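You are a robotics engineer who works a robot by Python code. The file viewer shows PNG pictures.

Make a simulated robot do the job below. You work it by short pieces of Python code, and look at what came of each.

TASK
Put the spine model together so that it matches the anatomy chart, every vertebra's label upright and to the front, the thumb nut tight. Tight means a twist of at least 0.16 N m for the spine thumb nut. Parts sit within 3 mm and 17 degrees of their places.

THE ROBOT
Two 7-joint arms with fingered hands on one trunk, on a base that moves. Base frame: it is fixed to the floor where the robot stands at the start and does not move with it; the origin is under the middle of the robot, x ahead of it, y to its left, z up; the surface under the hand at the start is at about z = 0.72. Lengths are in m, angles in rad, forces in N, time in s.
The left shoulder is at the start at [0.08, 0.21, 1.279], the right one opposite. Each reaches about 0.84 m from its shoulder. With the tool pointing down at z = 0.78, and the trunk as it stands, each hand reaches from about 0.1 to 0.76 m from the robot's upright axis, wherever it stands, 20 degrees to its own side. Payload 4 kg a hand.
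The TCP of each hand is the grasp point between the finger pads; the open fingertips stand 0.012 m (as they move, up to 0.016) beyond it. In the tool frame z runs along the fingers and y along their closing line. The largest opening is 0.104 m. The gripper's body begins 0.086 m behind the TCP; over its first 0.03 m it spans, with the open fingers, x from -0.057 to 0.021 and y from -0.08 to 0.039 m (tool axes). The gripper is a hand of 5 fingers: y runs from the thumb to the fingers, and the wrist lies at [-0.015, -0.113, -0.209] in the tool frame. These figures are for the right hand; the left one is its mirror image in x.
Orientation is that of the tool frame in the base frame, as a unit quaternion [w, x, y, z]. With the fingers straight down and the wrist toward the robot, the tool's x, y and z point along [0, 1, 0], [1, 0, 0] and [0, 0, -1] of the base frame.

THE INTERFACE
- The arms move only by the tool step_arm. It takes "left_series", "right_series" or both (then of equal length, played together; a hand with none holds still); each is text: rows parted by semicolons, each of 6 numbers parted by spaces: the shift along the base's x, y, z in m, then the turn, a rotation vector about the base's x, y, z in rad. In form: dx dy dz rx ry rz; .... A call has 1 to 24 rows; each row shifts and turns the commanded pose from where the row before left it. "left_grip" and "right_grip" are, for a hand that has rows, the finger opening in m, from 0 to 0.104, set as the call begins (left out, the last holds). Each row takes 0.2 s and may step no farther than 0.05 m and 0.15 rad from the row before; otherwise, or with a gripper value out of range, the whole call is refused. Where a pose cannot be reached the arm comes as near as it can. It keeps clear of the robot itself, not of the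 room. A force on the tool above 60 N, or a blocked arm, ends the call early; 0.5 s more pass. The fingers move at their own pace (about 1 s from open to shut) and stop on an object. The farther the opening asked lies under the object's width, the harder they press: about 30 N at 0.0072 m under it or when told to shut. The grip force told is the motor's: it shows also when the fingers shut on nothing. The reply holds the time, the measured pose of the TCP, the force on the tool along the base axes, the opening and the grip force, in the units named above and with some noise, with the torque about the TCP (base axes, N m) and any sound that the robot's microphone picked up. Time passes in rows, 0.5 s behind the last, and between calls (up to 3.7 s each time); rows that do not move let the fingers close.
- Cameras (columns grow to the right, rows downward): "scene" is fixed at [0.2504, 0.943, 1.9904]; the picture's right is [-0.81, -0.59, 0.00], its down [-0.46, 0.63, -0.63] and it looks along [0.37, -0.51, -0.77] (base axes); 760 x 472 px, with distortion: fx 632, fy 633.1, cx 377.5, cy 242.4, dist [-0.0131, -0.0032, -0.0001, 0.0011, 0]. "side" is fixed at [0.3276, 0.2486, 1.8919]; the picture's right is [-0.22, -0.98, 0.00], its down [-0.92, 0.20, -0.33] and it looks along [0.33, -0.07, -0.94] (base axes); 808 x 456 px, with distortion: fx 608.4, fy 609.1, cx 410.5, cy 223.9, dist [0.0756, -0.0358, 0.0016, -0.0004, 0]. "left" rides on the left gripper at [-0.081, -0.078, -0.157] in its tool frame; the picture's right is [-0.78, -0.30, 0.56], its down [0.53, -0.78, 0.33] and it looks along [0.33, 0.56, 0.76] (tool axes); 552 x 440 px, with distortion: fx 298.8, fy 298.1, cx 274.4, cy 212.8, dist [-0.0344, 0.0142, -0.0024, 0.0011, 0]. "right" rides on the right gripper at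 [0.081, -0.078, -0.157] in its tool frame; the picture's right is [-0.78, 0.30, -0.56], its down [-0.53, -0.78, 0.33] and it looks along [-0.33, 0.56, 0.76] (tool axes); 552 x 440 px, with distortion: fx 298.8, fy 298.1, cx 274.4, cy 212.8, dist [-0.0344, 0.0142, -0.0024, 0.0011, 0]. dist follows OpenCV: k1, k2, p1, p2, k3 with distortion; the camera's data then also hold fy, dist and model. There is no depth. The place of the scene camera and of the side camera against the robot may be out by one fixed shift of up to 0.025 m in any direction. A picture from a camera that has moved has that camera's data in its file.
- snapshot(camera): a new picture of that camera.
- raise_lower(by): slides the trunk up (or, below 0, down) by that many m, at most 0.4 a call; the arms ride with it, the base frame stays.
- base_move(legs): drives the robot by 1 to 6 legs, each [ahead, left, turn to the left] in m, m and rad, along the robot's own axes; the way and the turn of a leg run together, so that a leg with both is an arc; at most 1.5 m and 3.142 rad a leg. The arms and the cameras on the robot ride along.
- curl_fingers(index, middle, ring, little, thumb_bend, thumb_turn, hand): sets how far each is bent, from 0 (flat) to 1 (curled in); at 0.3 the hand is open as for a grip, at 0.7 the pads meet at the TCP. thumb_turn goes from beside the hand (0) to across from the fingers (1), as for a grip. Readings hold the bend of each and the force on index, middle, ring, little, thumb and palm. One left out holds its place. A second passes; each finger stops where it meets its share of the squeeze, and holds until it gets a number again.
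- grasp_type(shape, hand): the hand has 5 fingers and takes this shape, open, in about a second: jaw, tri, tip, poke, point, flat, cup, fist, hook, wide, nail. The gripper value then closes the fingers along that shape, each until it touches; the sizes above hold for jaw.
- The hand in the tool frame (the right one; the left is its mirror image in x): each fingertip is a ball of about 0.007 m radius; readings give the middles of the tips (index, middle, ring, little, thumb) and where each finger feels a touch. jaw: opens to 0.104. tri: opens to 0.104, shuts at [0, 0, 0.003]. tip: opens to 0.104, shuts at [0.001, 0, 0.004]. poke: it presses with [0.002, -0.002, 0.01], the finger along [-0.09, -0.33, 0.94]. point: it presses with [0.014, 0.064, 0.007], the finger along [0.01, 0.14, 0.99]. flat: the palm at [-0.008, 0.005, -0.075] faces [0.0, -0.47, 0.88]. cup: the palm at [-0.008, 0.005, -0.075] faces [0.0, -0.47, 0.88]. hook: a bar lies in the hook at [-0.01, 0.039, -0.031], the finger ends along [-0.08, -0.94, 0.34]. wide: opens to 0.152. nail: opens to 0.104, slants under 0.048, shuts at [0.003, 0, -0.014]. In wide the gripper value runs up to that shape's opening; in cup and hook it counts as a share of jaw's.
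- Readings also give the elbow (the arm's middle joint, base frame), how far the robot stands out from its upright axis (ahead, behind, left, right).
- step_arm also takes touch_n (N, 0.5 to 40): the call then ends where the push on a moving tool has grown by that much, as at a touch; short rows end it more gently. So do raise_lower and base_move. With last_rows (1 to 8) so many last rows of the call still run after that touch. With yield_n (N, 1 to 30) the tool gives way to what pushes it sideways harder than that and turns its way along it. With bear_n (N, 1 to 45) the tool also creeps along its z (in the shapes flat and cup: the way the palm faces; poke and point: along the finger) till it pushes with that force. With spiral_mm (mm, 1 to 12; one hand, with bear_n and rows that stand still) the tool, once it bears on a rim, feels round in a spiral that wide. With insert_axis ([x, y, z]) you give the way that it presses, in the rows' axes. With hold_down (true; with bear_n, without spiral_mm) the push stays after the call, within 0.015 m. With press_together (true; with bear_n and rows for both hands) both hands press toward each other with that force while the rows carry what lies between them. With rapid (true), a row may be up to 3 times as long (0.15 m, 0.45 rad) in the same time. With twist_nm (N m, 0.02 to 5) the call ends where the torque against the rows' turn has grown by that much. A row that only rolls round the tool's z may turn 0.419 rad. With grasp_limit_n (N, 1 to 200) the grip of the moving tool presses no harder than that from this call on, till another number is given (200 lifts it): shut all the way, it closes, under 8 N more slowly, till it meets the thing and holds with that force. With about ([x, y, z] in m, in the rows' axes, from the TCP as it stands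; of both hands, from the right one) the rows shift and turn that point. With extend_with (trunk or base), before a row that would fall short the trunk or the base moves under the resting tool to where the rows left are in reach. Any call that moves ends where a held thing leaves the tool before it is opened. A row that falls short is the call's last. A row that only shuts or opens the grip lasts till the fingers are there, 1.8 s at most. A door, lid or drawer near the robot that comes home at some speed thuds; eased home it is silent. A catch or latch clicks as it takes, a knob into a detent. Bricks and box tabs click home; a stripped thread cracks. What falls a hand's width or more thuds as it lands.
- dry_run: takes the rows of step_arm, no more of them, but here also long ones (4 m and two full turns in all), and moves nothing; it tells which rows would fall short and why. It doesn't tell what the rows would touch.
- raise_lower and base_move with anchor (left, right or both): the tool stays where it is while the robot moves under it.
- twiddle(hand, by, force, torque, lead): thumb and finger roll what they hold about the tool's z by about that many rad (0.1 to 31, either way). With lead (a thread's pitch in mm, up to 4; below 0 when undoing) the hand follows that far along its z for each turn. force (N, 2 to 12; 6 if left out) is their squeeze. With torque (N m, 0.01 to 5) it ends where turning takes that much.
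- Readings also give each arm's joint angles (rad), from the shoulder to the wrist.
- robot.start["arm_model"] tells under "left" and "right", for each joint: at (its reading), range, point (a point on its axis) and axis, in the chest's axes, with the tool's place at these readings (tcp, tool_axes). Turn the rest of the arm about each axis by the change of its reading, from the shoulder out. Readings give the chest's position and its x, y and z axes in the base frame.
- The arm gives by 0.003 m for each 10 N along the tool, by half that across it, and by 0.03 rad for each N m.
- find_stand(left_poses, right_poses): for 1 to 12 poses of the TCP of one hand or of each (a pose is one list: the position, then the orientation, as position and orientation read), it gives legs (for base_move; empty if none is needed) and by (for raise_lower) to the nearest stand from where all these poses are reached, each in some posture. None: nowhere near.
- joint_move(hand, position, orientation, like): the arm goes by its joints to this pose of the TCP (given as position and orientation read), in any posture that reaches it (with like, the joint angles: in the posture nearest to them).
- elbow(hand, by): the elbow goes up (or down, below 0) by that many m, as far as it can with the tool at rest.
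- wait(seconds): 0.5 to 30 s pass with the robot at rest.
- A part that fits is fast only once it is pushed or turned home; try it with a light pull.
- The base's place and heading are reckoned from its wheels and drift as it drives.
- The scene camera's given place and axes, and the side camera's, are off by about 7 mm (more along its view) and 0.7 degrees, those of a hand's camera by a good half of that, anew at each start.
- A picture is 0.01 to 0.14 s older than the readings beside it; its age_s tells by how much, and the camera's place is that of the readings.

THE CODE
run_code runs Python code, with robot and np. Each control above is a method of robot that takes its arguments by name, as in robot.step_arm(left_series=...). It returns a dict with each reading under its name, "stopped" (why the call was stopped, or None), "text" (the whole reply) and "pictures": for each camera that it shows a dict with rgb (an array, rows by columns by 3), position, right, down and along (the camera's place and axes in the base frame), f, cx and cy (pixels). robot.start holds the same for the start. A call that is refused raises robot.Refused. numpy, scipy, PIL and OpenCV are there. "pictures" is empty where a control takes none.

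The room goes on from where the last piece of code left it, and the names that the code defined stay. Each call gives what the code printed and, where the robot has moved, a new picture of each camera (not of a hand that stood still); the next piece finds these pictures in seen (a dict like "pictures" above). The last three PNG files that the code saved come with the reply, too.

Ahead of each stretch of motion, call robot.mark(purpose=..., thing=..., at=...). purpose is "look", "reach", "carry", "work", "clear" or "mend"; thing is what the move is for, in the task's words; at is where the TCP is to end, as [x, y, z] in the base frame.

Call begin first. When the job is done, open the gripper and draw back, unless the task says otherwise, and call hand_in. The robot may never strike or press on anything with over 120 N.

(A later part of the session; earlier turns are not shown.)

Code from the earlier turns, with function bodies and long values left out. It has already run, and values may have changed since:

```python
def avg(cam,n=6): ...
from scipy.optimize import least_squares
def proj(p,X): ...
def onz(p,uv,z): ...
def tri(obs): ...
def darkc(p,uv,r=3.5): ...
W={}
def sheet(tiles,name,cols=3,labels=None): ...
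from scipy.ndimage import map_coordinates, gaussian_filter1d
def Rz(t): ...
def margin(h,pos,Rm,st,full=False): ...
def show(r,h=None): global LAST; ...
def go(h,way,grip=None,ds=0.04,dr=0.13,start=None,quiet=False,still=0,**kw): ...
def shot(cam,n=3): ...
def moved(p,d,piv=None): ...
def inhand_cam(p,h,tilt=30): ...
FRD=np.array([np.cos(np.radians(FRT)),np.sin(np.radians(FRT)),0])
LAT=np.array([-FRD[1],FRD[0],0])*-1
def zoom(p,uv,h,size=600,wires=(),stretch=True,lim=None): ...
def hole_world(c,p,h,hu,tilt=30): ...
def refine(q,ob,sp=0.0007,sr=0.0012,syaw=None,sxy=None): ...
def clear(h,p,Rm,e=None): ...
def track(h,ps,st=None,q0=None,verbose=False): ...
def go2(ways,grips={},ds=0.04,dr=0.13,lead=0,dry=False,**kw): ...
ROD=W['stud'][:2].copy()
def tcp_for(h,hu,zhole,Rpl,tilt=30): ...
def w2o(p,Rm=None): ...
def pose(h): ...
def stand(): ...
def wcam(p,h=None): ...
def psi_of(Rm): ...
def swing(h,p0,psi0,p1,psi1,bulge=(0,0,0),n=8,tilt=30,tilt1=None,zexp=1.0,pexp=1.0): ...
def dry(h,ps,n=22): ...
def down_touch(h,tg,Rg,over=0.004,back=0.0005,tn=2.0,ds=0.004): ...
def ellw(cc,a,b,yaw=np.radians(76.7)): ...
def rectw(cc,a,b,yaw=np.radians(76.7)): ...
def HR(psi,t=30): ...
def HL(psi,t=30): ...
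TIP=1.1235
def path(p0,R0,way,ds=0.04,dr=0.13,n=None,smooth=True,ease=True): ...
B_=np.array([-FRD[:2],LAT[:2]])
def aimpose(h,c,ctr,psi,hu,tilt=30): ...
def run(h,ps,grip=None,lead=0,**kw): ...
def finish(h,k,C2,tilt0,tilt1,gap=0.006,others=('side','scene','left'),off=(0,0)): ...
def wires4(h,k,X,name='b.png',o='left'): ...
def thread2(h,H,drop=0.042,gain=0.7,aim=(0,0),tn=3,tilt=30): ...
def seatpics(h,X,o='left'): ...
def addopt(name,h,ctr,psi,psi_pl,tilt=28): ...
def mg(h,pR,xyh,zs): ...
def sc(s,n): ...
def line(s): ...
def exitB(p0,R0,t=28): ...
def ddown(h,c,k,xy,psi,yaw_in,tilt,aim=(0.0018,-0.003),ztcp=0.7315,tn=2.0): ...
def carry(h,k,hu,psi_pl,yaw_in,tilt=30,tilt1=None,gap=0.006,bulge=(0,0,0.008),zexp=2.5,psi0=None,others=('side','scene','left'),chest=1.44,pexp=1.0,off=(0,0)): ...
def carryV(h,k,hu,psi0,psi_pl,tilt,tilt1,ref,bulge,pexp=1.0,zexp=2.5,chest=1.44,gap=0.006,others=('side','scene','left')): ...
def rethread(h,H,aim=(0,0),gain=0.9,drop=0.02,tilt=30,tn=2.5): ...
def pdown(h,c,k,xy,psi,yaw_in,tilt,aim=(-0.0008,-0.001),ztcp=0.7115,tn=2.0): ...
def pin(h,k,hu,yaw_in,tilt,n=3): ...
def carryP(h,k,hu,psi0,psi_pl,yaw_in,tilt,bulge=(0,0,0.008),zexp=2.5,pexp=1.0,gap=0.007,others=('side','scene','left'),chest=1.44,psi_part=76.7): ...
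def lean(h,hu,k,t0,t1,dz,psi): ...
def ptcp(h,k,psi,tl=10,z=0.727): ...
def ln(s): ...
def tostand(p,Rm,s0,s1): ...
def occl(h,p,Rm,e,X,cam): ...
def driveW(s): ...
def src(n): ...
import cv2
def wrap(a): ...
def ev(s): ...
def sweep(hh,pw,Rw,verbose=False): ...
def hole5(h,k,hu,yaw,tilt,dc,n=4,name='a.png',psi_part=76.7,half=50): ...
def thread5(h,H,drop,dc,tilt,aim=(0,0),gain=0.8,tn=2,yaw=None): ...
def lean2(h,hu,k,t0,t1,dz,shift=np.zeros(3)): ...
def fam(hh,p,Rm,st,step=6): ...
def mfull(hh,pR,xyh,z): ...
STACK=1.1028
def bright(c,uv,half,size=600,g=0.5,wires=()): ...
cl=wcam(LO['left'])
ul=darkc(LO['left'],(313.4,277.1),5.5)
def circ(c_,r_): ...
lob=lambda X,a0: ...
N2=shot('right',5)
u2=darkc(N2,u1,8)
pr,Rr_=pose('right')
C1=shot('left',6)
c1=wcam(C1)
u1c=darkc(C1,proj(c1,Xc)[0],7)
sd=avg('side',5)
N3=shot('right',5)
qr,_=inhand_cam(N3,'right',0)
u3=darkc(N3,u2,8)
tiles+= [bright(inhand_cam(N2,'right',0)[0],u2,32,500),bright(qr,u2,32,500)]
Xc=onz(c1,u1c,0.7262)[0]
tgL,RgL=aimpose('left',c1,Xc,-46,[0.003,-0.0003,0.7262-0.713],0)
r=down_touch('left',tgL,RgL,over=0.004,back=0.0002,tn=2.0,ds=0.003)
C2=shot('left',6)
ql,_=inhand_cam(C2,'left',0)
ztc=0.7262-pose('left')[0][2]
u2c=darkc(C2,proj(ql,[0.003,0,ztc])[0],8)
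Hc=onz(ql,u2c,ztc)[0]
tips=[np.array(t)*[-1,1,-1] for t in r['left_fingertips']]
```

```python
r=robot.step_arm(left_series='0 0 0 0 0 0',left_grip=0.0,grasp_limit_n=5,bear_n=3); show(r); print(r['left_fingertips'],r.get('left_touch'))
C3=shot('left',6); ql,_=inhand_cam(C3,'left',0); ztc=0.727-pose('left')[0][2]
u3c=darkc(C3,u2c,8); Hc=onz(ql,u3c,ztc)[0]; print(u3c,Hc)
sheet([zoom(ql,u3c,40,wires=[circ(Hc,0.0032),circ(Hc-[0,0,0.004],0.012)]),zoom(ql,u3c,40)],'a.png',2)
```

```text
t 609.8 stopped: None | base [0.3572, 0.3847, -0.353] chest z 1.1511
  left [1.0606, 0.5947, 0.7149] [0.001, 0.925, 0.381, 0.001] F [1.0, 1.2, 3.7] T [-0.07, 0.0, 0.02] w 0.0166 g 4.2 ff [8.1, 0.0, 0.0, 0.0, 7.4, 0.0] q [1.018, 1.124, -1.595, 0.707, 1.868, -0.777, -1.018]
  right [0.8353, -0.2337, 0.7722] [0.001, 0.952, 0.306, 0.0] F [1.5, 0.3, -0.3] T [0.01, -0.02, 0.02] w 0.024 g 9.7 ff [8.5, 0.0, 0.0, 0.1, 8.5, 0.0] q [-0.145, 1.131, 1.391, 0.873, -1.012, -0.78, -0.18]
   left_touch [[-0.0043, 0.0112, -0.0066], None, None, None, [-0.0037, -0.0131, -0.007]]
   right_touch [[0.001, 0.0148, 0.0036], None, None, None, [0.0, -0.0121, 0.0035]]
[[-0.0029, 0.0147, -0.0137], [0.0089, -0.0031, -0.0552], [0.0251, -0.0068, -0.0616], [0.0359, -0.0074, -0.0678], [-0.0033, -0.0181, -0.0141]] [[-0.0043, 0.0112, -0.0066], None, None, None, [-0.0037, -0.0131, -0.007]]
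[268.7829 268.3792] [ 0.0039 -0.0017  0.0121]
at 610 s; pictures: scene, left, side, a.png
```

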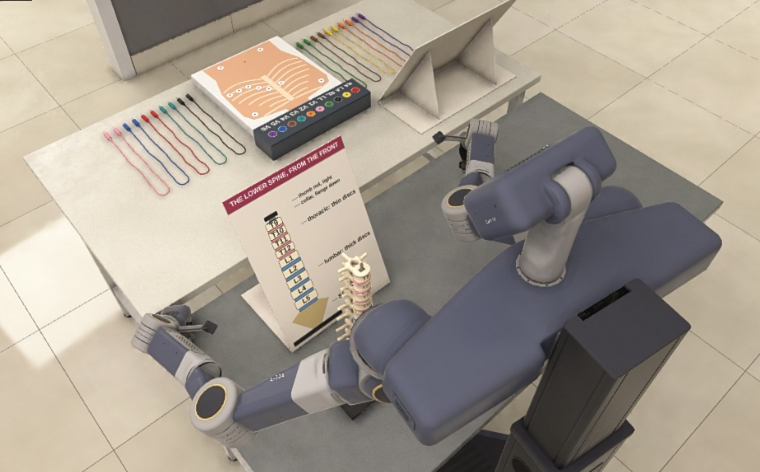

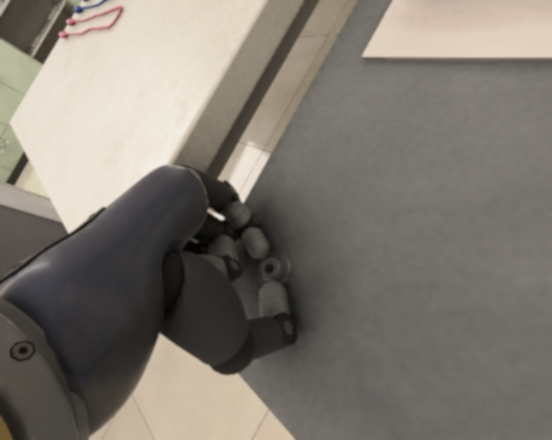

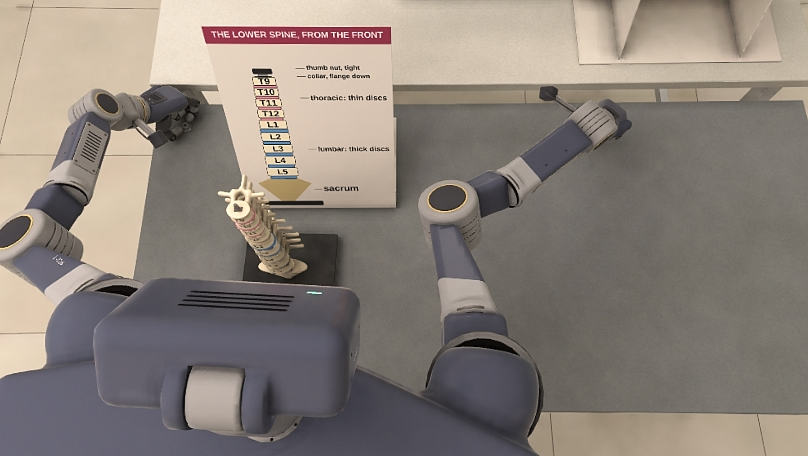

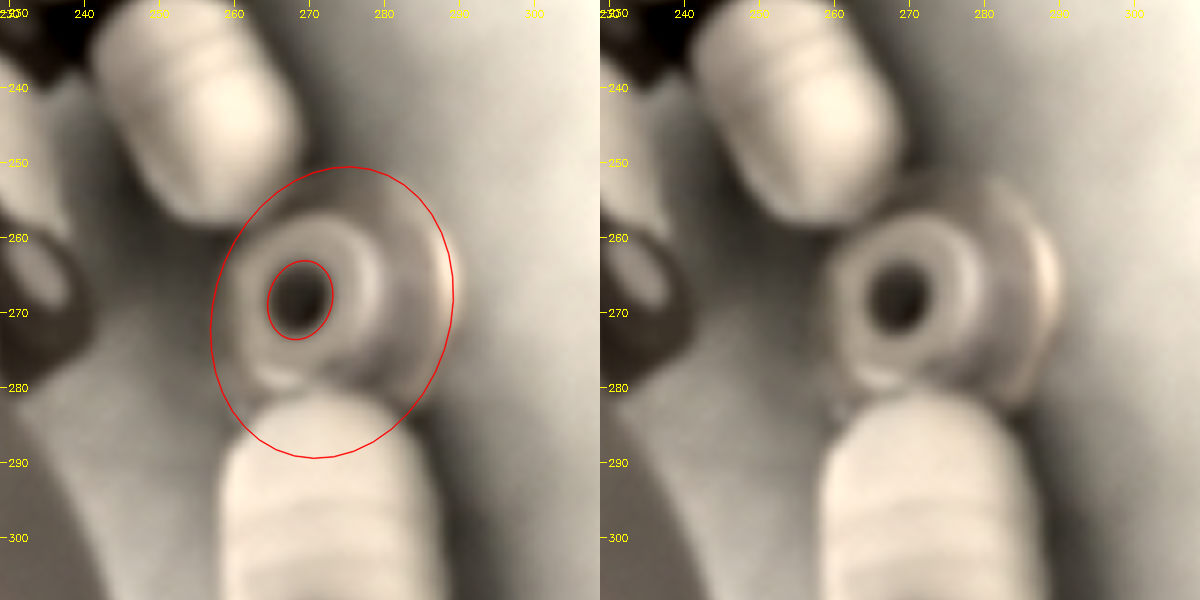

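```python
pl,Rl_=pose('left')
robot.mark(purpose='carry',thing='collar',at=[0.677,0.417,1.135])
r=robot.step_arm(left_series='0 0 0.004 0 0 0; 0 0 0.008 0 0 0; -0.001 0 0.008 0 0 0; -0.002 0 0.008 0 0 0; -0.003 0.001 0.008 0 0 0'); show(r,'left'); print(r['left_fingertips'],r.get('left_touch'))
C4=shot('left',6); ql,_=inhand_cam(C4,'left',0)
u4c=darkc(C4,u3c,8); Hc=onz(ql,u4c,ztc)[0]; print(u4c,Hc)
sheet([zoom(ql,u3c,40,wires=[circ(Hc,0.0032),circ(Hc-[0,0,0.004],0.012)]),zoom(ql,u3c,40)],'a.png',2)
```

```text
t 611.2 stopped: None | base [0.3572, 0.3847, -0.353] chest z 1.1511
  left [1.0538, 0.5955, 0.7492] [0.001, 0.925, 0.38, 0.001] F [-0.5, 0.9, -0.5] T [-0.04, 0.0, 0.0] w 0.0158 g 5.0 ff [6.1, 0.0, 0.0, 0.1, 6.0, 0.0] q [1.091, 1.185, -1.618, 0.857, 1.813, -0.801, -0.894]
   left_touch [[-0.003, 0.0112, -0.0076], None, None, None, [-0.0032, -0.013, -0.0073]]
   right_touch [[0.0007, 0.0157, 0.0043], None, None, None, [-0.0009, -0.0126, 0.0033]]
[[-0.0029, 0.0147, -0.0137], [0.0086, -0.0017, -0.056], [0.0253, -0.0057, -0.0642], [0.0361, -0.0077, -0.0687], [-0.0026, -0.0178, -0.0151]] [[-0.003, 0.0112, -0.0076], None, None, None, [-0.0032, -0.013, -0.0073]]
[267.6521 267.494 ] [ 0.0034 -0.0008  0.0121]
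at 611 s; pictures: scene, left, side, a.png
```

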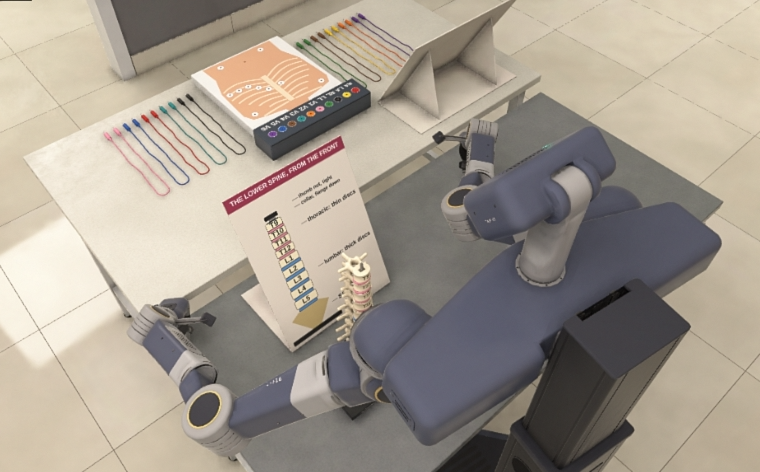

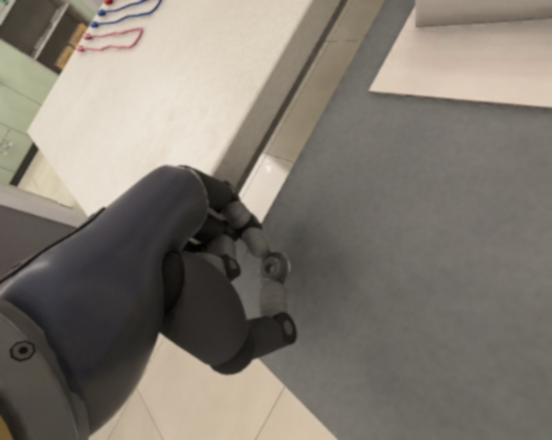

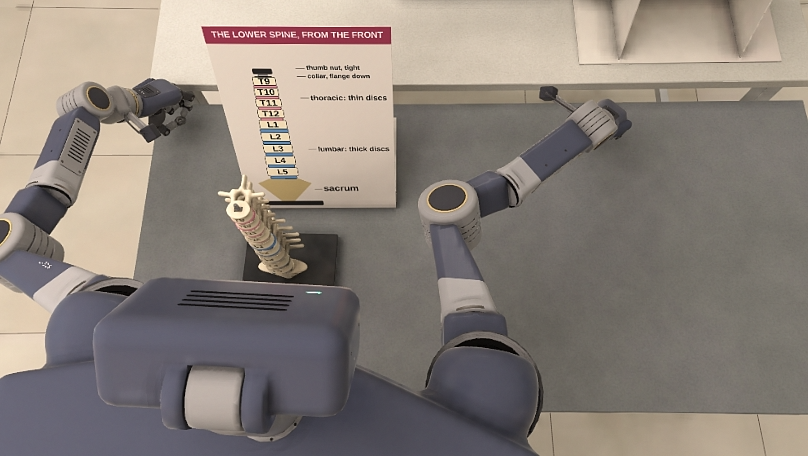

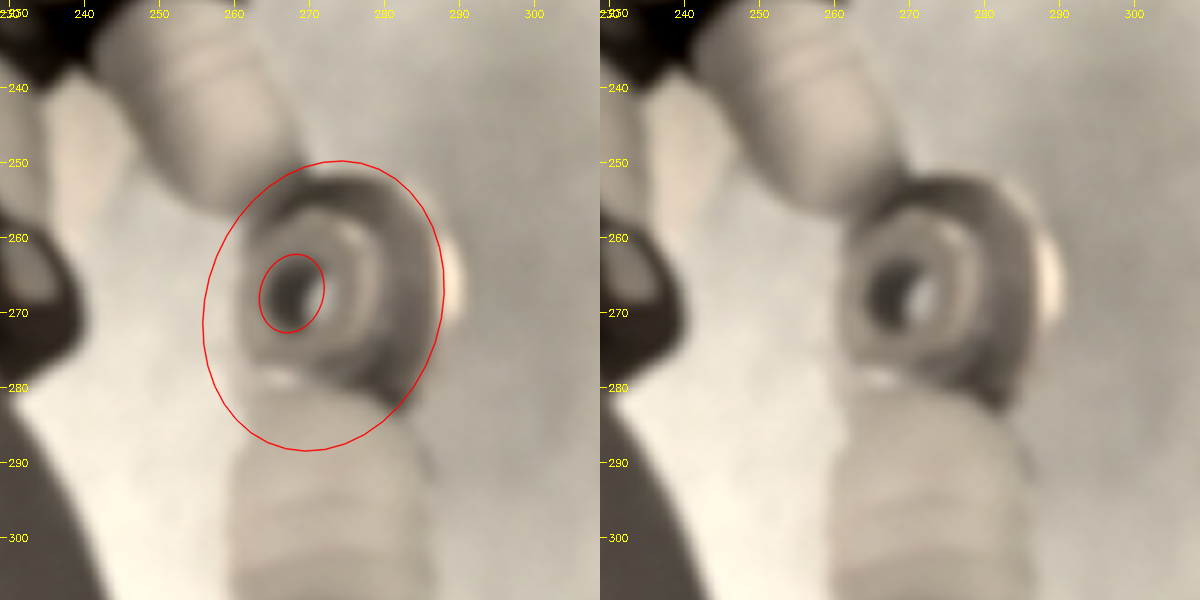

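```python
st=stand(); s44=(*st[:3],1.44)
pl,Rl_=pose('left'); pl44=pl+[0,0,1.44-st[3]]
HUC=np.array([0.0033,-0.001,0.0125])
for ps_ in(-75,-90,-105,-120,-135):
    print(ps_,[round(float(margin('left',np.r_[ROD,z],HL(ps_,0),s44)),2) for z in(1.096,1.13)])
for ps_ in(120,105,90,75,60,45,30,15,0,-15,-30):
    print('R',ps_,[round(float(margin('right',np.r_[ROD,z],HR(ps_,0),s44)),2) for z in(1.12,1.145)])
psiL=-110
Rg=HL(psiL,0); tc=tcp_for('left',HUC,TIP+0.0065+0.008,Rg,0); pre=tc+Rg[:,0]*0.03+[0,0,0.002]; print(tc,pre,Rg[:,0])
for bul in[(0,0,0),(-0.02,0.04,0.02),(-0.03,0.06,0.02)]:
    way=swing('left',pl44,-46,pre,psiL,bulge=bul,tilt=0,zexp=2.0)
    ps=path(pl44,Rl_,way,0.035,0.12); print(bul,len(ps),track('left',ps[1:],st=s44))
for a,b in ps: print(a.round(3),round(psi_of(b)),clear('left',a,b).round(3))
```

```text
-75 [0.26, 0.19]
-90 [0.34, 0.28]
-105 [0.42, 0.37]
-120 [0.5, 0.47]
-135 [0.61, 0.55]
R 120 [0.86, 0.81]
R 105 [0.94, 0.9]
R 90 [0.93, 0.9]
R 75 [0.82, 0.79]
R 60 [0.73, 0.7]
R 45 [0.68, 0.65]
R 30 [0.66, 0.63]
R 15 [0.67, 0.65]
R 0 [0.52, 0.52]
R -15 [0.37, 0.38]
R -30 [0.26, 0.26]
[0.6796 0.415  1.1255] [0.7078 0.4048 1.1275] [ 0.9397 -0.342   0.    ]
(0, 0, 0) 15 ('margin 0.52 jump 0.14', array([ 1.27,  1.29, -1.85,  2.05,  1.68, -1.  , -0.88]), 'rod,chart,table', array([0.036, 0.039, 0.322]))
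(-0.02, 0.04, 0.02) 16 ('margin 0.39 jump 0.15', array([ 1.27,  1.29, -1.85,  2.05,  1.68, -1.  , -0.88]), 'rod,chart,table', array([0.036, 0.072, 0.323]))
(-0.03, 0.06, 0.02) 16 ('margin 0.32 jump 0.15', array([ 1.27,  1.29, -1.85,  2.05,  1.68, -1.  , -0.88]), 'rod,chart,table', array([0.033, 0.086, 0.323]))
[1.057 0.587 1.038] -46 [0.297 0.124 0.318]
[1.048 0.586 1.043] -47 [0.292 0.117 0.323]
[1.029 0.585 1.053] -50 [0.283 0.105 0.334]
[0.999 0.582 1.069] -54 [0.27  0.091 0.349]
[0.969 0.577 1.083] -59 [0.26  0.086 0.363]
[0.939 0.57  1.096] -64 [0.251 0.091 0.376]
[0.909 0.561 1.107] -69 [0.243 0.105 0.388]
[0.879 0.549 1.117] -74 [0.214 0.126 0.398]
[0.85  0.535 1.125] -79 [0.178 0.15  0.406]
[0.822 0.518 1.131] -84 [0.143 0.176 0.412]
[0.794 0.499 1.135] -90 [0.109 0.195 0.415]
[0.769 0.477 1.136] -95 [0.076 0.214 0.416]
[0.746 0.453 1.135] -100 [0.049 0.23  0.415]
[0.725 0.428 1.131] -106 [0.033 0.243 0.412]
[0.713 0.411 1.129] -109 [0.035 0.25  0.409]
[0.708 0.405 1.128] -110 [0.036 0.253 0.408]
at 611 s; pictures: none, as the robot has not moved
```

```python
psiL=-118; Rg=HL(psiL,0); tc=tcp_for('left',HUC,TIP+0.0057+0.007,Rg,0); pre=tc+Rg[:,0]*0.028+[0,0,0.001]
robot.mark(purpose='carry',thing='collar',at=[float(v) for v in w2o(np.r_[tc[:2],STACK-0.0065])])
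r=robot.raise_lower(by=0.289); show(r)
pl,Rl_=pose('left')
way=swing('left',pl,psi_of(Rl_),pre,psiL,bulge=(-0.02,0.04,0.015),tilt=0,zexp=2.0)
ps=path(pl,Rl_,way,0.033,0.11); print(len(ps),track('left',ps[1:])); d_=dry('left',ps); print(d_)
if 'every row is in reach' in d_ and r['left_width']>0.01:
    r=run('left',ps); print(pose('left')[0],pre)
C5=shot('left',8); c5=wcam(C5); uv=proj(c5,W['tip'])[0]; print(uv,proj(c5,W['shoulder']))
wr5=[circ([*ROD,TIP],0.002),rectw([*ROD,STACK],0.0054,0.0034),np.array([[*ROD,STACK],[*ROD,TIP]])]
sheet([zoom(c5,uv+[0,3],22),zoom(c5,uv+[0,3],22,wires=wr5),zoom(c5,(285,268),55),zoom(c5,(269,268),22)],'a.png',2)
```

```text
t 615.3 stopped: None | base [0.3572, 0.3847, -0.353] chest z 1.4396
  left [1.0547, 0.596, 1.0374] [0.001, 0.925, 0.38, 0.0] F [0.3, -0.4, -0.3] T [0.0, 0.0, -0.01] w 0.0159 g 5.1 ff [6.1, 0.0, 0.0, 0.0, 6.0, 0.0] q [1.089, 1.194, -1.639, 0.853, 1.84, -0.792, -0.901]
  right [0.8354, -0.2334, 1.0611] [0.0, 0.952, 0.306, -0.002] F [-0.2, -0.1, -0.6] T [0.01, 0.0, 0.03] w 0.024 g 11.1 ff [8.5, 0.1, 0.0, 0.1, 8.5, 0.0] q [-0.145, 1.131, 1.393, 0.876, -1.011, -0.78, -0.183]
   left_touch [[0.0, 0.0112, -0.0071], None, None, None, [-0.0006, -0.0117, -0.0064]]
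   right_touch [[0.0014, 0.0149, 0.0041], None, None, None, [-0.0007, -0.0122, 0.0022]]
16 ('margin 0.43 jump 0.14', array([ 1.21,  1.29, -1.84,  2.  ,  1.74, -1.06, -1.01]), 'rod,chart,table', array([0.032, 0.068, 0.322]))
every row is in reach
t 618.8 stopped: None | base [0.3571, 0.3847, -0.353] chest z 1.4392
  left [0.7053, 0.4072, 1.1242] [-0.003, 0.972, -0.234, -0.001] F [0.6, -0.4, -0.1] T [-0.02, 0.0, 0.05] w 0.0158 g 5.3 ff [5.6, 0.0, 0.0, 0.0, 5.8, 0.0] q [1.227, 1.286, -1.841, 2.023, 1.726, -1.063, -1.002]
   left_touch [[-0.003, 0.0111, -0.007], None, None, None, [-0.0036, -0.0131, -0.0067]]
   right_touch [[0.0012, 0.0152, 0.0046], None, None, None, [-0.001, -0.0116, 0.003]]
[0.7061 0.4035 1.1242] [0.704  0.4015 1.1247]
[315.1288 245.9702] [[326.5788 252.322 ]]
at 619 s; pictures: scene, right, left, side, a.png
```

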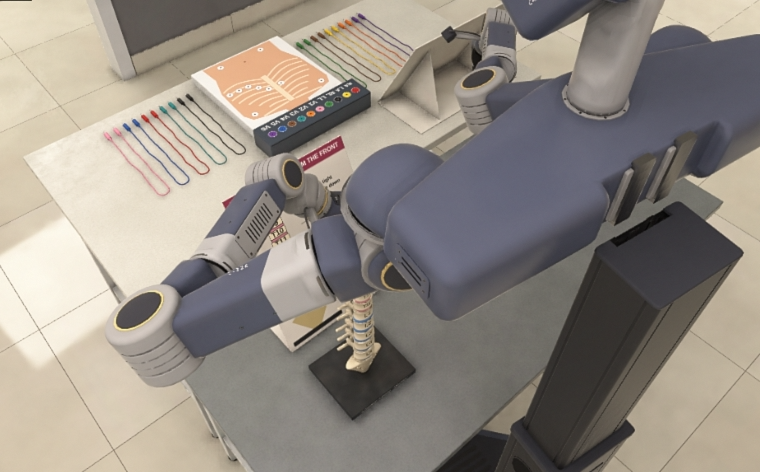

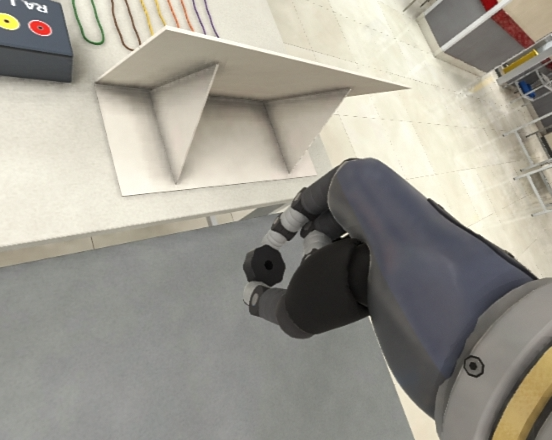

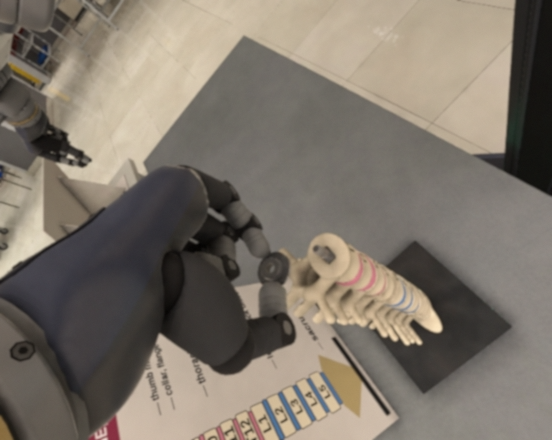

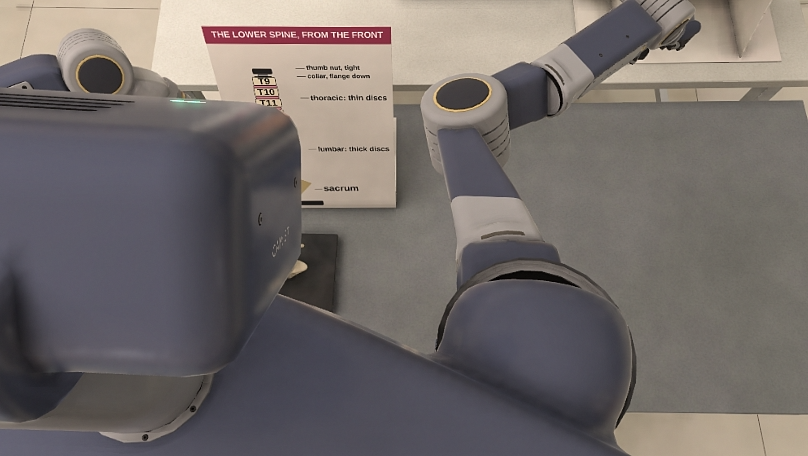

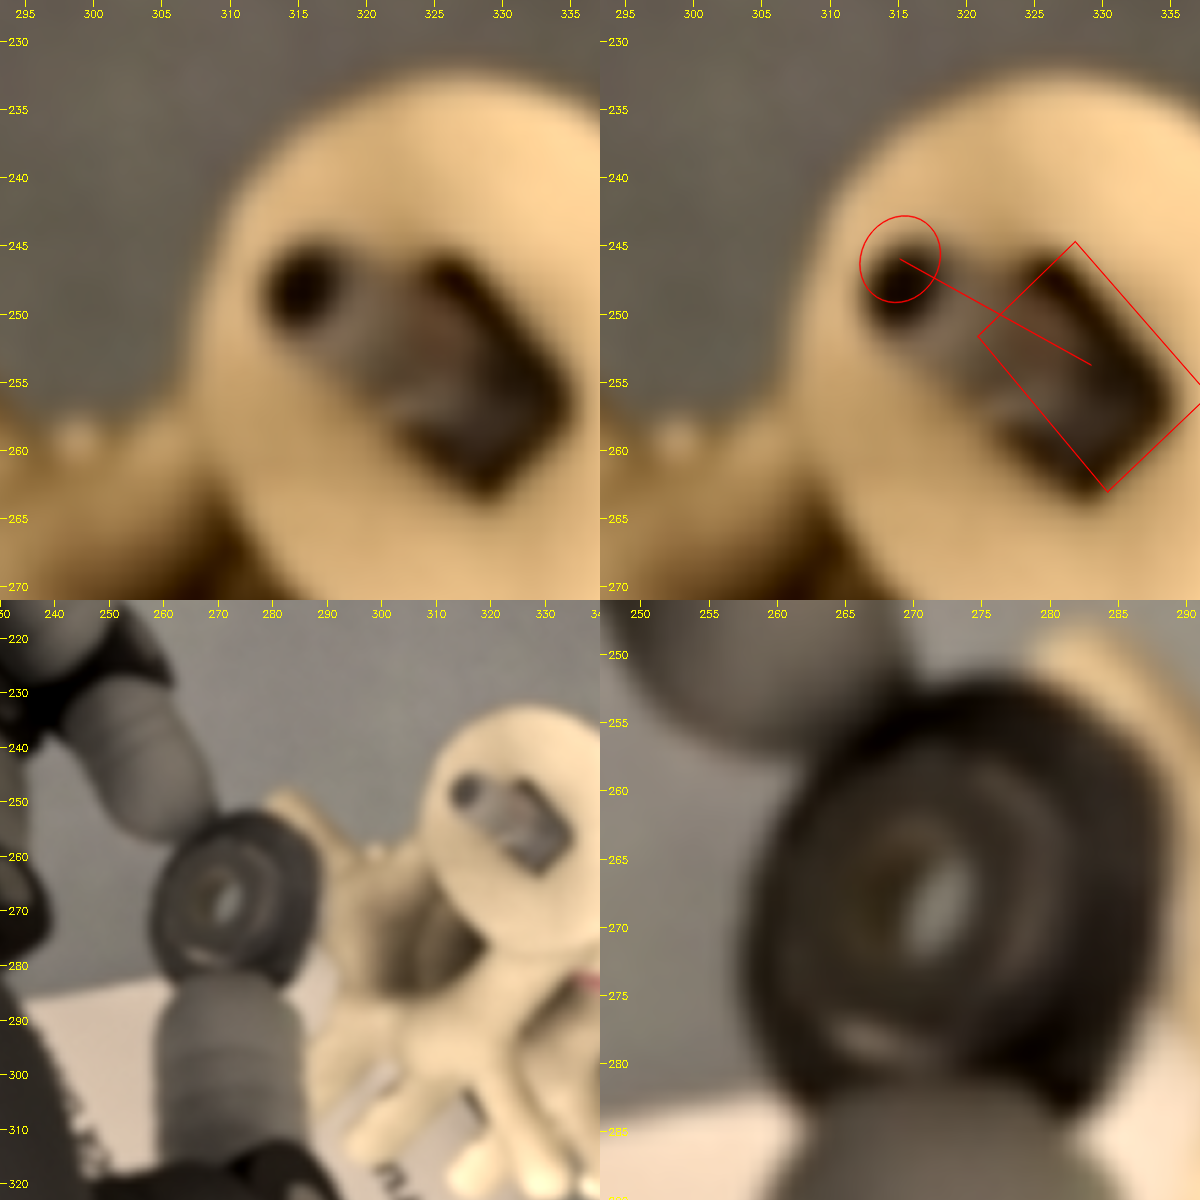

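```python
ql,_=inhand_cam(C5,'left',0)
def brightc(p,uv,r=3.5):
    q=dict(p); q['f32']=255-p['f32']; g=q['f32'].mean(2); q['f32']=np.dstack([g]*3); return darkc(q,uv,r)
ub=brightc(C5,(272,268.6),3.5); ut=darkc(C5,(315.6,248.3),4); print(ub,ut)
for z in(0.008,0.0093,0.0105): print(z,onz(ql,ub,z))
hm=onz(ql,ub,0.0093)[0]
wi=[circ([*hm[:2],0.0125],0.0034),circ([*hm[:2],0.006],0.0034),circ([*hm[:2],0.0125],0.007),circ([*hm[:2],0.006],0.012),circ([*hm[:2],0.0085],0.012)]
c5r,DC=refine(c5,{'tip':(ut,0.3)},sp=0.0008,sxy=0.002); print(DC*1000,proj(c5r,W['tip']))
sheet([zoom(ql,(272,268),22,wires=wi),zoom(c5r,uv+[3,3],22,wires=[circ([*ROD,TIP],0.002),circ([*ROD,TIP-0.001],0.0025),rectw([*ROD,1.1055],0.0054,0.0034),np.array([[*ROD,STACK],[*ROD,TIP]])])],'a.png',2)
```

```text
[271.9256 268.5752] [315.5957 248.2242]
0.008 [[ 0.0037 -0.0008  0.008 ]]
0.0093 [[ 0.0044 -0.0015  0.0093]]
0.0105 [[ 0.0051 -0.0021  0.0105]]
[-0.945  -1.067   0.0868 -0.0773  0.0509 -0.0344] [[315.5896 248.2049]]
at 619 s; pictures: a.png
```

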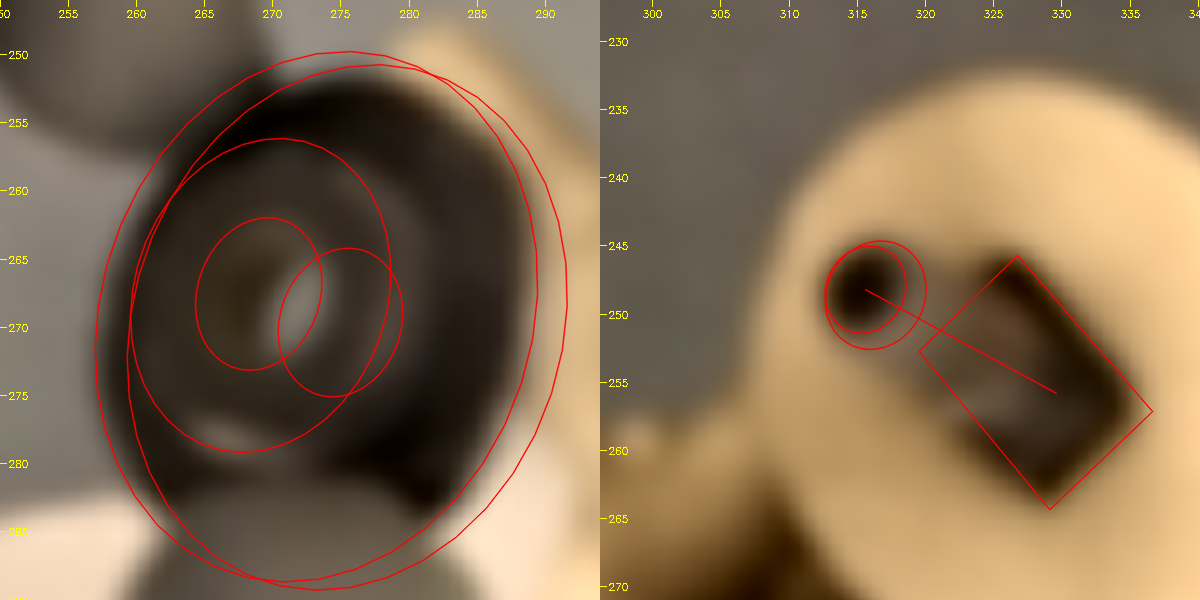

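```python
ZT9=1.105
def edgepts(c,ctr,a,b,angs,yaw=np.radians(76.7),rng=0.0016,minstep=25):
    g=c['f32'][...,0].astype(float); out=[]
    for t in angs:
        e=Rz(yaw)@np.array([a*np.cos(t),b*np.sin(t),0]); n=Rz(yaw)@np.array([np.cos(t)/a,np.sin(t)/b,0]); n/=np.linalg.norm(n)
        s=np.linspace(-rng*1.6,rng*1.6,65); P=np.array(ctr)+e+s[:,None]*n; uv=proj(c,P); v=map_coordinates(g,[uv[:,1],uv[:,0]],order=3)
        d=-np.gradient(v); d[np.abs(s)>rng]=0; j=d.argmax()
        if v[max(j-12,0)]-v[min(j+12,64)]<minstep or v[max(j-12,0)]<120: continue
        w=np.clip(d-0.5*d[j],0,None); w[np.abs(np.arange(65)-j)>10]=0; out.append((P*w[:,None]).sum(0)/w.sum())
    return np.array(out)
def ellfit(P,x0,free=4,yaw=np.radians(76.7)):
    def f(x):
        x=np.r_[x,x0[free:]]; L=(P[:,:2]-x[:2])@Rz(yaw)[:2,:2]; return (np.hypot(L[:,0]/x[2],L[:,1]/x[3])-1)*np.sqrt(x[2]*x[3])*1000
    s=least_squares(f,x0[:free],loss='soft_l1',f_scale=0.15,x_scale=1e-3); return np.r_[s.x,x0[free:]],np.median(np.abs(s.fun))
x=np.array([*ROD,0.0155,0.0125]); angs=np.linspace(0,2*np.pi,72,endpoint=False)
for it in range(3): P=edgepts(c5r,[*x[:2],ZT9],x[2],x[3],angs,rng=0.002 if it==0 else 0.0012); x,e=ellfit(P,x)
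E9=x.copy(); print('T9 outline',(x[:2]-ROD)*1000,x[2:]*2000,e,len(P))
t0=zoom(c5r,proj(c5r,[*ROD,ZT9])[0],32,wires=[ellw([*x[:2],ZT9],x[2],x[3])]+[np.array([p_,p_+1e-4]) for p_ in P])
HUC=np.array([0.0041,-0.0012,0.006])   # centre of the flange's underside, in hand
tg,Rg=aimpose('left',c5r,[*ROD,TIP+0.0035],psiL,HUC,0); p,Rm=pose('left'); print(tg,p)
r=go('left',[(tg+[0,0,0.002]+(p-tg)*[.25,.25,0],Rg),(tg,Rg)],ds=0.008)
def collar_look(n=8,dc=None,name='a.png',extra=[]):
    p_=shot('left',n); c=moved(wcam(p_),DC if dc is None else dc); q,_=inhand_cam(p_,'left',0)
    x=E9.copy()
    for it in range(3): P=edgepts(c,[*x[:2],ZT9],x[2],x[3],angs,rng=0.002 if it==0 else 0.001); x,e=ellfit(P,x,2)
    sh=E9[:2]-x[:2]; c2=moved(c,np.r_[sh,0,0,0,0])
    hw,_=hole_world(c,p_,'left',HUC,0); hw2,_=hole_world(c2,p_,'left',HUC,0)
    print('by FK back,left',(B_@(hw[:2]-ROD)*1000).round(2),'by T9',(B_@(hw2[:2]-ROD)*1000).round(2),'n',len(P),'e %.2f'%e,'underside over tip %.1f'%((hw[2]-TIP)*1000))
    wi=[circ(hw2,0.0034),circ(hw2+[0,0,0.0055],0.0034),circ(hw2+[0,0,0.001],0.012),circ([*ROD,TIP],0.002),ellw([*E9[:2],ZT9],E9[2],E9[3])]+[np.array([p2,p2+1e-4])+np.r_[sh,0] for p2 in P]
    sheet([zoom(c2,(282,270),36),zoom(c2,(282,270),36,wires=wi)]+extra,name,2)
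    return dict(p=p_,c=c2,off=B_@(hw2[:2]-ROD)*1000,offk=B_@(hw[:2]-ROD)*1000,z=hw[2])
H=collar_look(extra=[t0])
```

```text
T9 outline [-0.0096 -0.6302] [32.5187 27.5134] 0.07484290458498666 52
[0.6809 0.4152 1.1207] [0.7061 0.4035 1.1242]
t 620.7 stopped: None | base [0.3572, 0.3847, -0.353] chest z 1.4392
  left [0.679, 0.4169, 1.1213] [-0.003, 0.972, -0.235, 0.0] F [0.0, 0.9, -0.7] T [-0.02, 0.0, 0.0] w 0.0153 g 4.7 ff [5.9, 0.0, 0.0, 0.1, 5.8, 0.1] q [1.307, 1.278, -1.902, 2.112, 1.672, -1.042, -0.984]
   left_touch [[-0.0013, 0.0106, -0.0069], None, None, None, [-0.0023, -0.0116, -0.0074]]
   right_touch [[0.0008, 0.0153, 0.004], None, None, None, [0.0007, -0.0125, 0.0028]]
by FK back,left [-0.53 -1.75] by T9 [ 0.14 -3.8 ] n 10 e 0.09 underside over tip 4.0
at 621 s; pictures: scene, left, side, a.png
```

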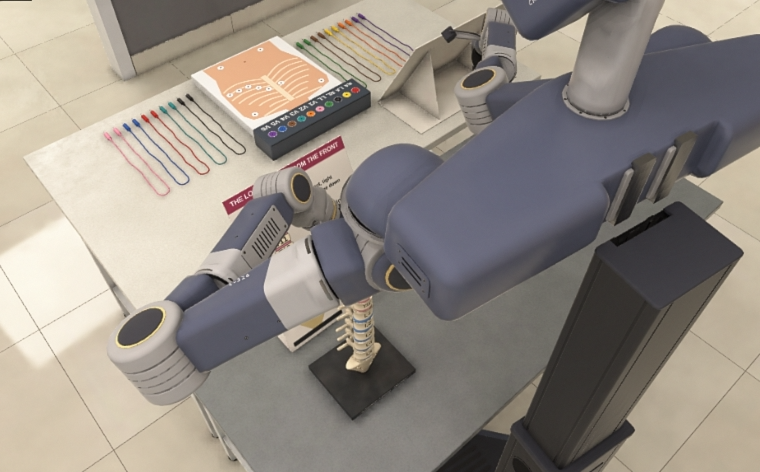

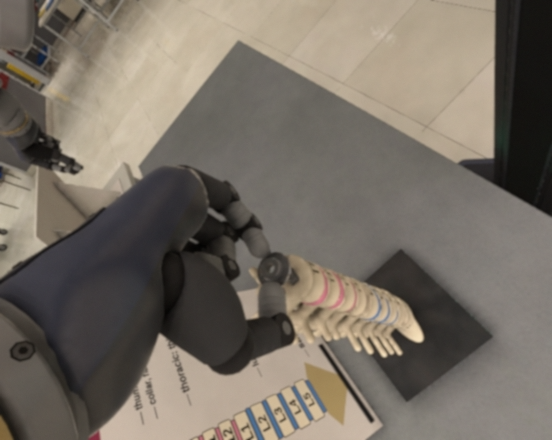

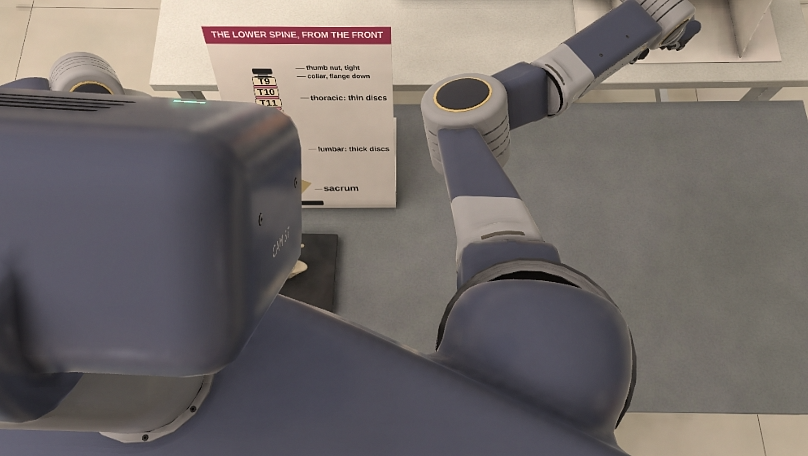

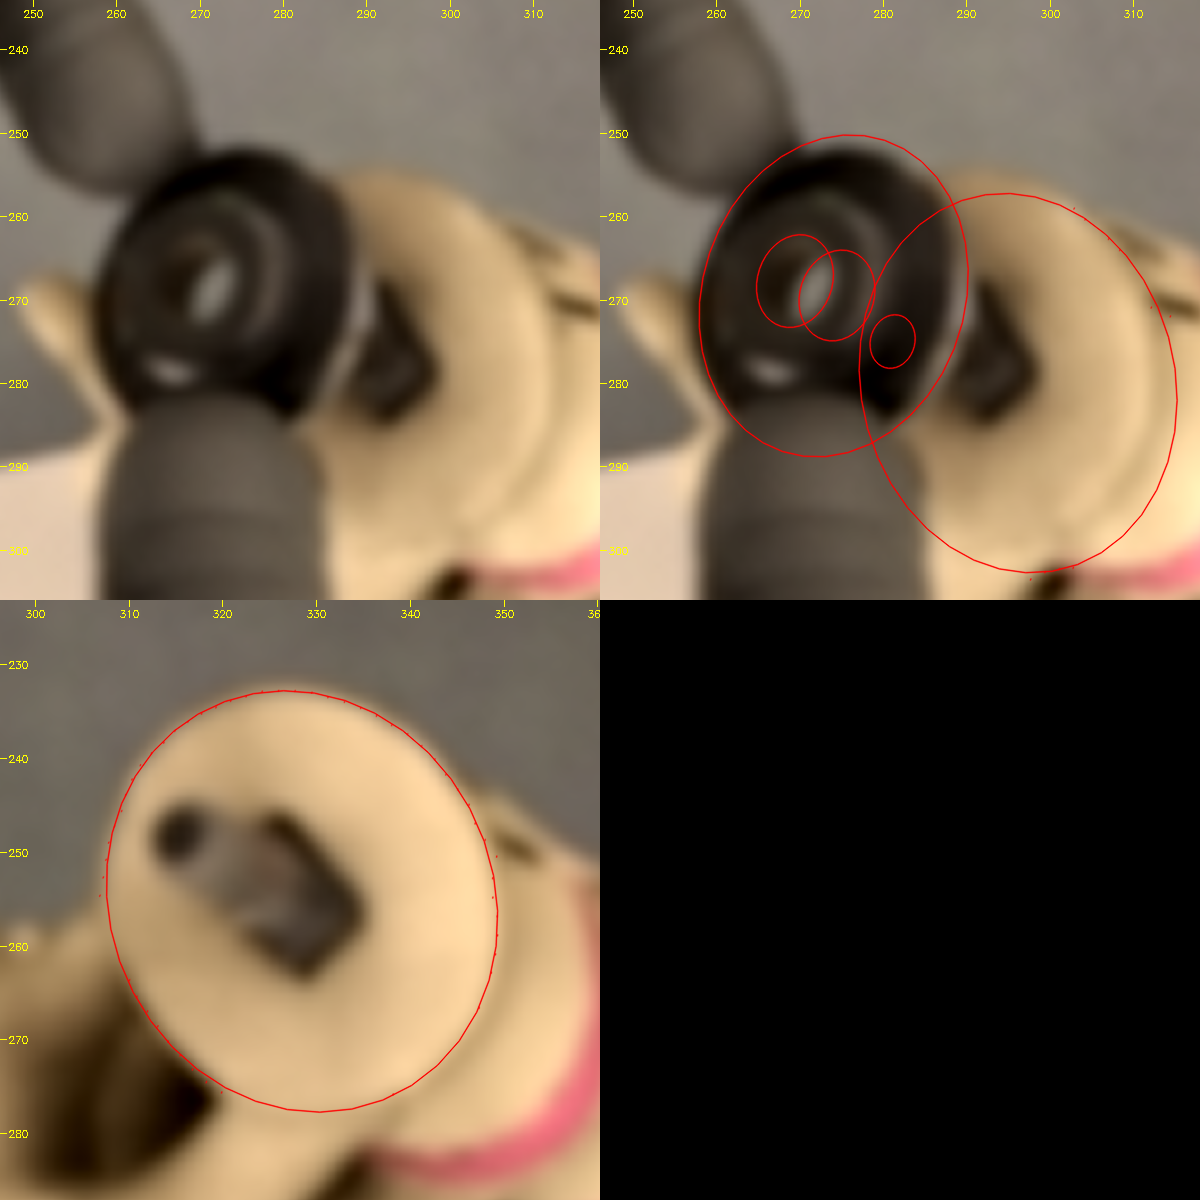

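```python
from scipy.ndimage import gaussian_filter
def ortho(c,z,half=0.02,res=0.0002,sh=(0,0)):
    g=np.arange(-half,half+1e-9,res); A,Bq=np.meshgrid(g,g)   # A: left, Bq: back
    P=np.r_[ROD,z]+A[...,None]*LAT-Bq[...,None]*FRD; uv=proj(c,P.reshape(-1,3)).reshape(len(g),len(g),2).astype(np.float32)
    return cv2.remap(c['f32'].astype(np.float32),uv[...,0],uv[...,1],cv2.INTER_CUBIC),uv
def match_T9(c,cref,maskf,z=ZT9,sr=20):
    I0,_=ortho(cref,z); I1,uv=ortho(c,z); m=maskf(uv)
    g=np.arange(-0.02,0.02+1e-9,0.0002); A,Bq=np.meshgrid(g,g); m&=np.hypot(A/0.0185,Bq/0.0155)<1
    f=lambda I:(lambda L:gaussian_filter(L,1.5)-gaussian_filter(L,6))(np.log(I[...,0]+10))
    F0,F1=f(I0),f(I1); S=np.zeros((2*sr+1,2*sr+1))
    for i in range(-sr,sr+1):
        for j in range(-sr,sr+1):
            a=np.roll(F0,(i,j),(0,1))[m]; b=F1[m]; S[i+sr,j+sr]=np.corrcoef(a,b)[0,1]
    i,j=np.unravel_index(S.argmax(),S.shape); d=np.array([i-sr,j-sr])*0.2   # back,left (mm): where T9 seems to be, against the reference
    return d,S.max(),(I0,I1,m)
mk=lambda uv:(np.hypot((uv[...,0]-273.5)/19.5,(uv[...,1]-270)/22)>1)&~((uv[...,0]<288)&(uv[...,1]>278))
cF=moved(wcam(H['p']),DC); d,s_,(I0,I1,m)=match_T9(cF,c5r,mk); print('T9 seems at',d,s_,'-> collar off',H['offk']-d)
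up=lambda I:cv2.resize(np.clip(I,0,255).astype(np.uint8),(600,600),interpolation=cv2.INTER_CUBIC)
def cross(t):
    t=t.copy(); cv2.line(t,(300,0),(300,600),(255,0,0),1); cv2.line(t,(0,300),(600,300),(255,0,0),1); return t
sheet([cross(up(I0)),cross(up(I1*(0.6+0.4*m[...,None])))],'a.png',2)
```

```text
T9 seems at [-0.2 -1.4] 0.6896424949490619 -> collar off [-0.3286 -0.3455]
at 621 s; pictures: a.png
```

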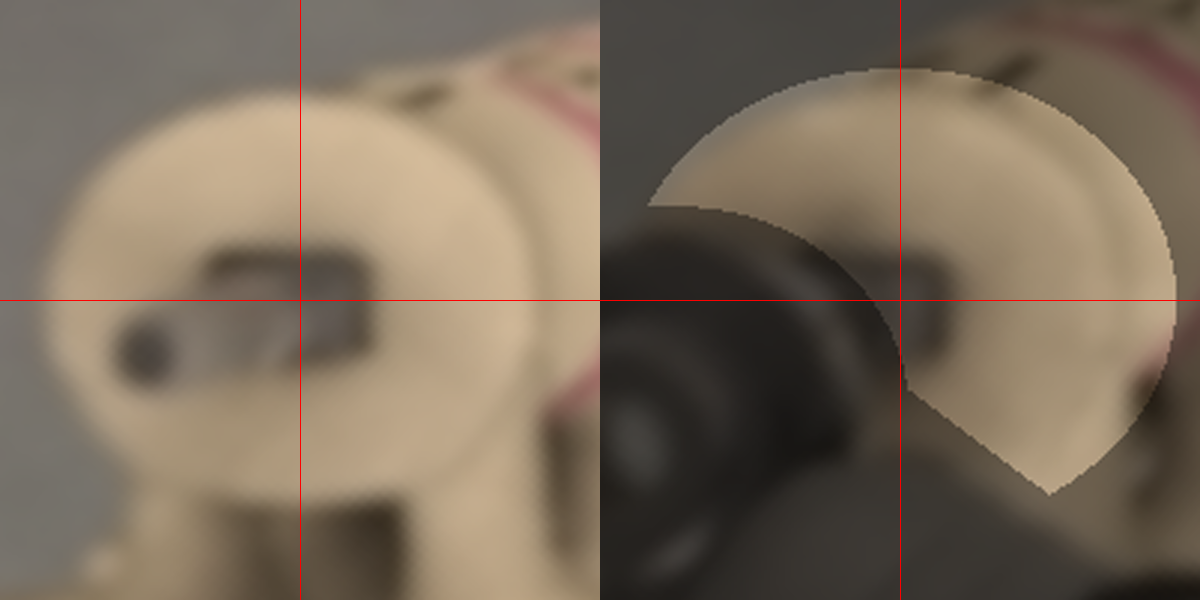

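```python
p,Rm=pose('left'); dxy=-FRD*0.0004+LAT*0.0003
r=go('left',[(p+dxy+[0,0,-0.002],Rm),(p+dxy+[0,0,-0.028],Rm)],ds=0.003,touch_n=1.5); print('down %.1f'%((p[2]-pose('left')[0][2])*1000),(B_@(pose('left')[0]-p)[:2]*1000).round(1))
def collar_look(n=8,name='a.png'):
    p_=shot('left',n); c=moved(wcam(p_),DC); hw,_=hole_world(c,p_,'left',HUC,0); ok=B_@(hw[:2]-ROD)*1000
    d,s_,(I0,I1,m)=match_T9(c,c5r,mk); c2=moved(c,np.r_[(FRD*d[0]-LAT*d[1])[:2]/1000,0,0,0,0]); hw2,_=hole_world(c2,p_,'left',HUC,0)
    print('FK',ok.round(2),'T9',(B_@(hw2[:2]-ROD)*1000).round(2),'score %.2f'%s_,'underside z %.4f, over tip %.1f'%(hw[2],(hw[2]-TIP)*1000))
    wi=[circ(hw+[0,0,0.0055],0.0034),circ(hw+[0,0,0.001],0.012),circ([*ROD,TIP],0.002),ellw([*E9[:2],ZT9],E9[2],E9[3])]
    sheet([zoom(c,(276,268),34),zoom(c,(276,268),34,wires=wi)],name,2)
    return dict(p=p_,c=c,off=ok-d,offk=ok,z=hw[2])
H=collar_look()
```

```text
t 622.9 stopped: stopped in row 9 (left hand): the force on the tool changed by as much as was asked; the commanded pose now lies on the row's line, as far along as the tool got | base [0.3572, 0.3847, -0.353] chest z 1.4423
  left [0.6795, 0.4173, 1.1026] [-0.002, 0.972, -0.234, -0.001] F [0.9, 0.2, 2.5] T [0.0, 0.04, -0.01] w 0.0159 g 5.2 ff [7.4, 0.0, 0.1, 0.0, 7.8, 0.1] q [1.311, 1.239, -1.967, 2.075, 1.628, -1.005, -1.019]
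   left_touch [[-0.0021, 0.0107, -0.0071], None, None, None, [-0.0026, -0.0132, -0.0072]]
   right_touch [[0.0013, 0.0146, 0.0034], None, None, None, [0.0002, -0.0123, 0.0028]]
down 18.7 [0.4 0.5]
FK [-0.16 -1.44] T9 [-0.16 -0.04] score 0.70 underside z 1.1087, over tip -14.8
at 623 s; pictures: scene, left, side, a.png
```

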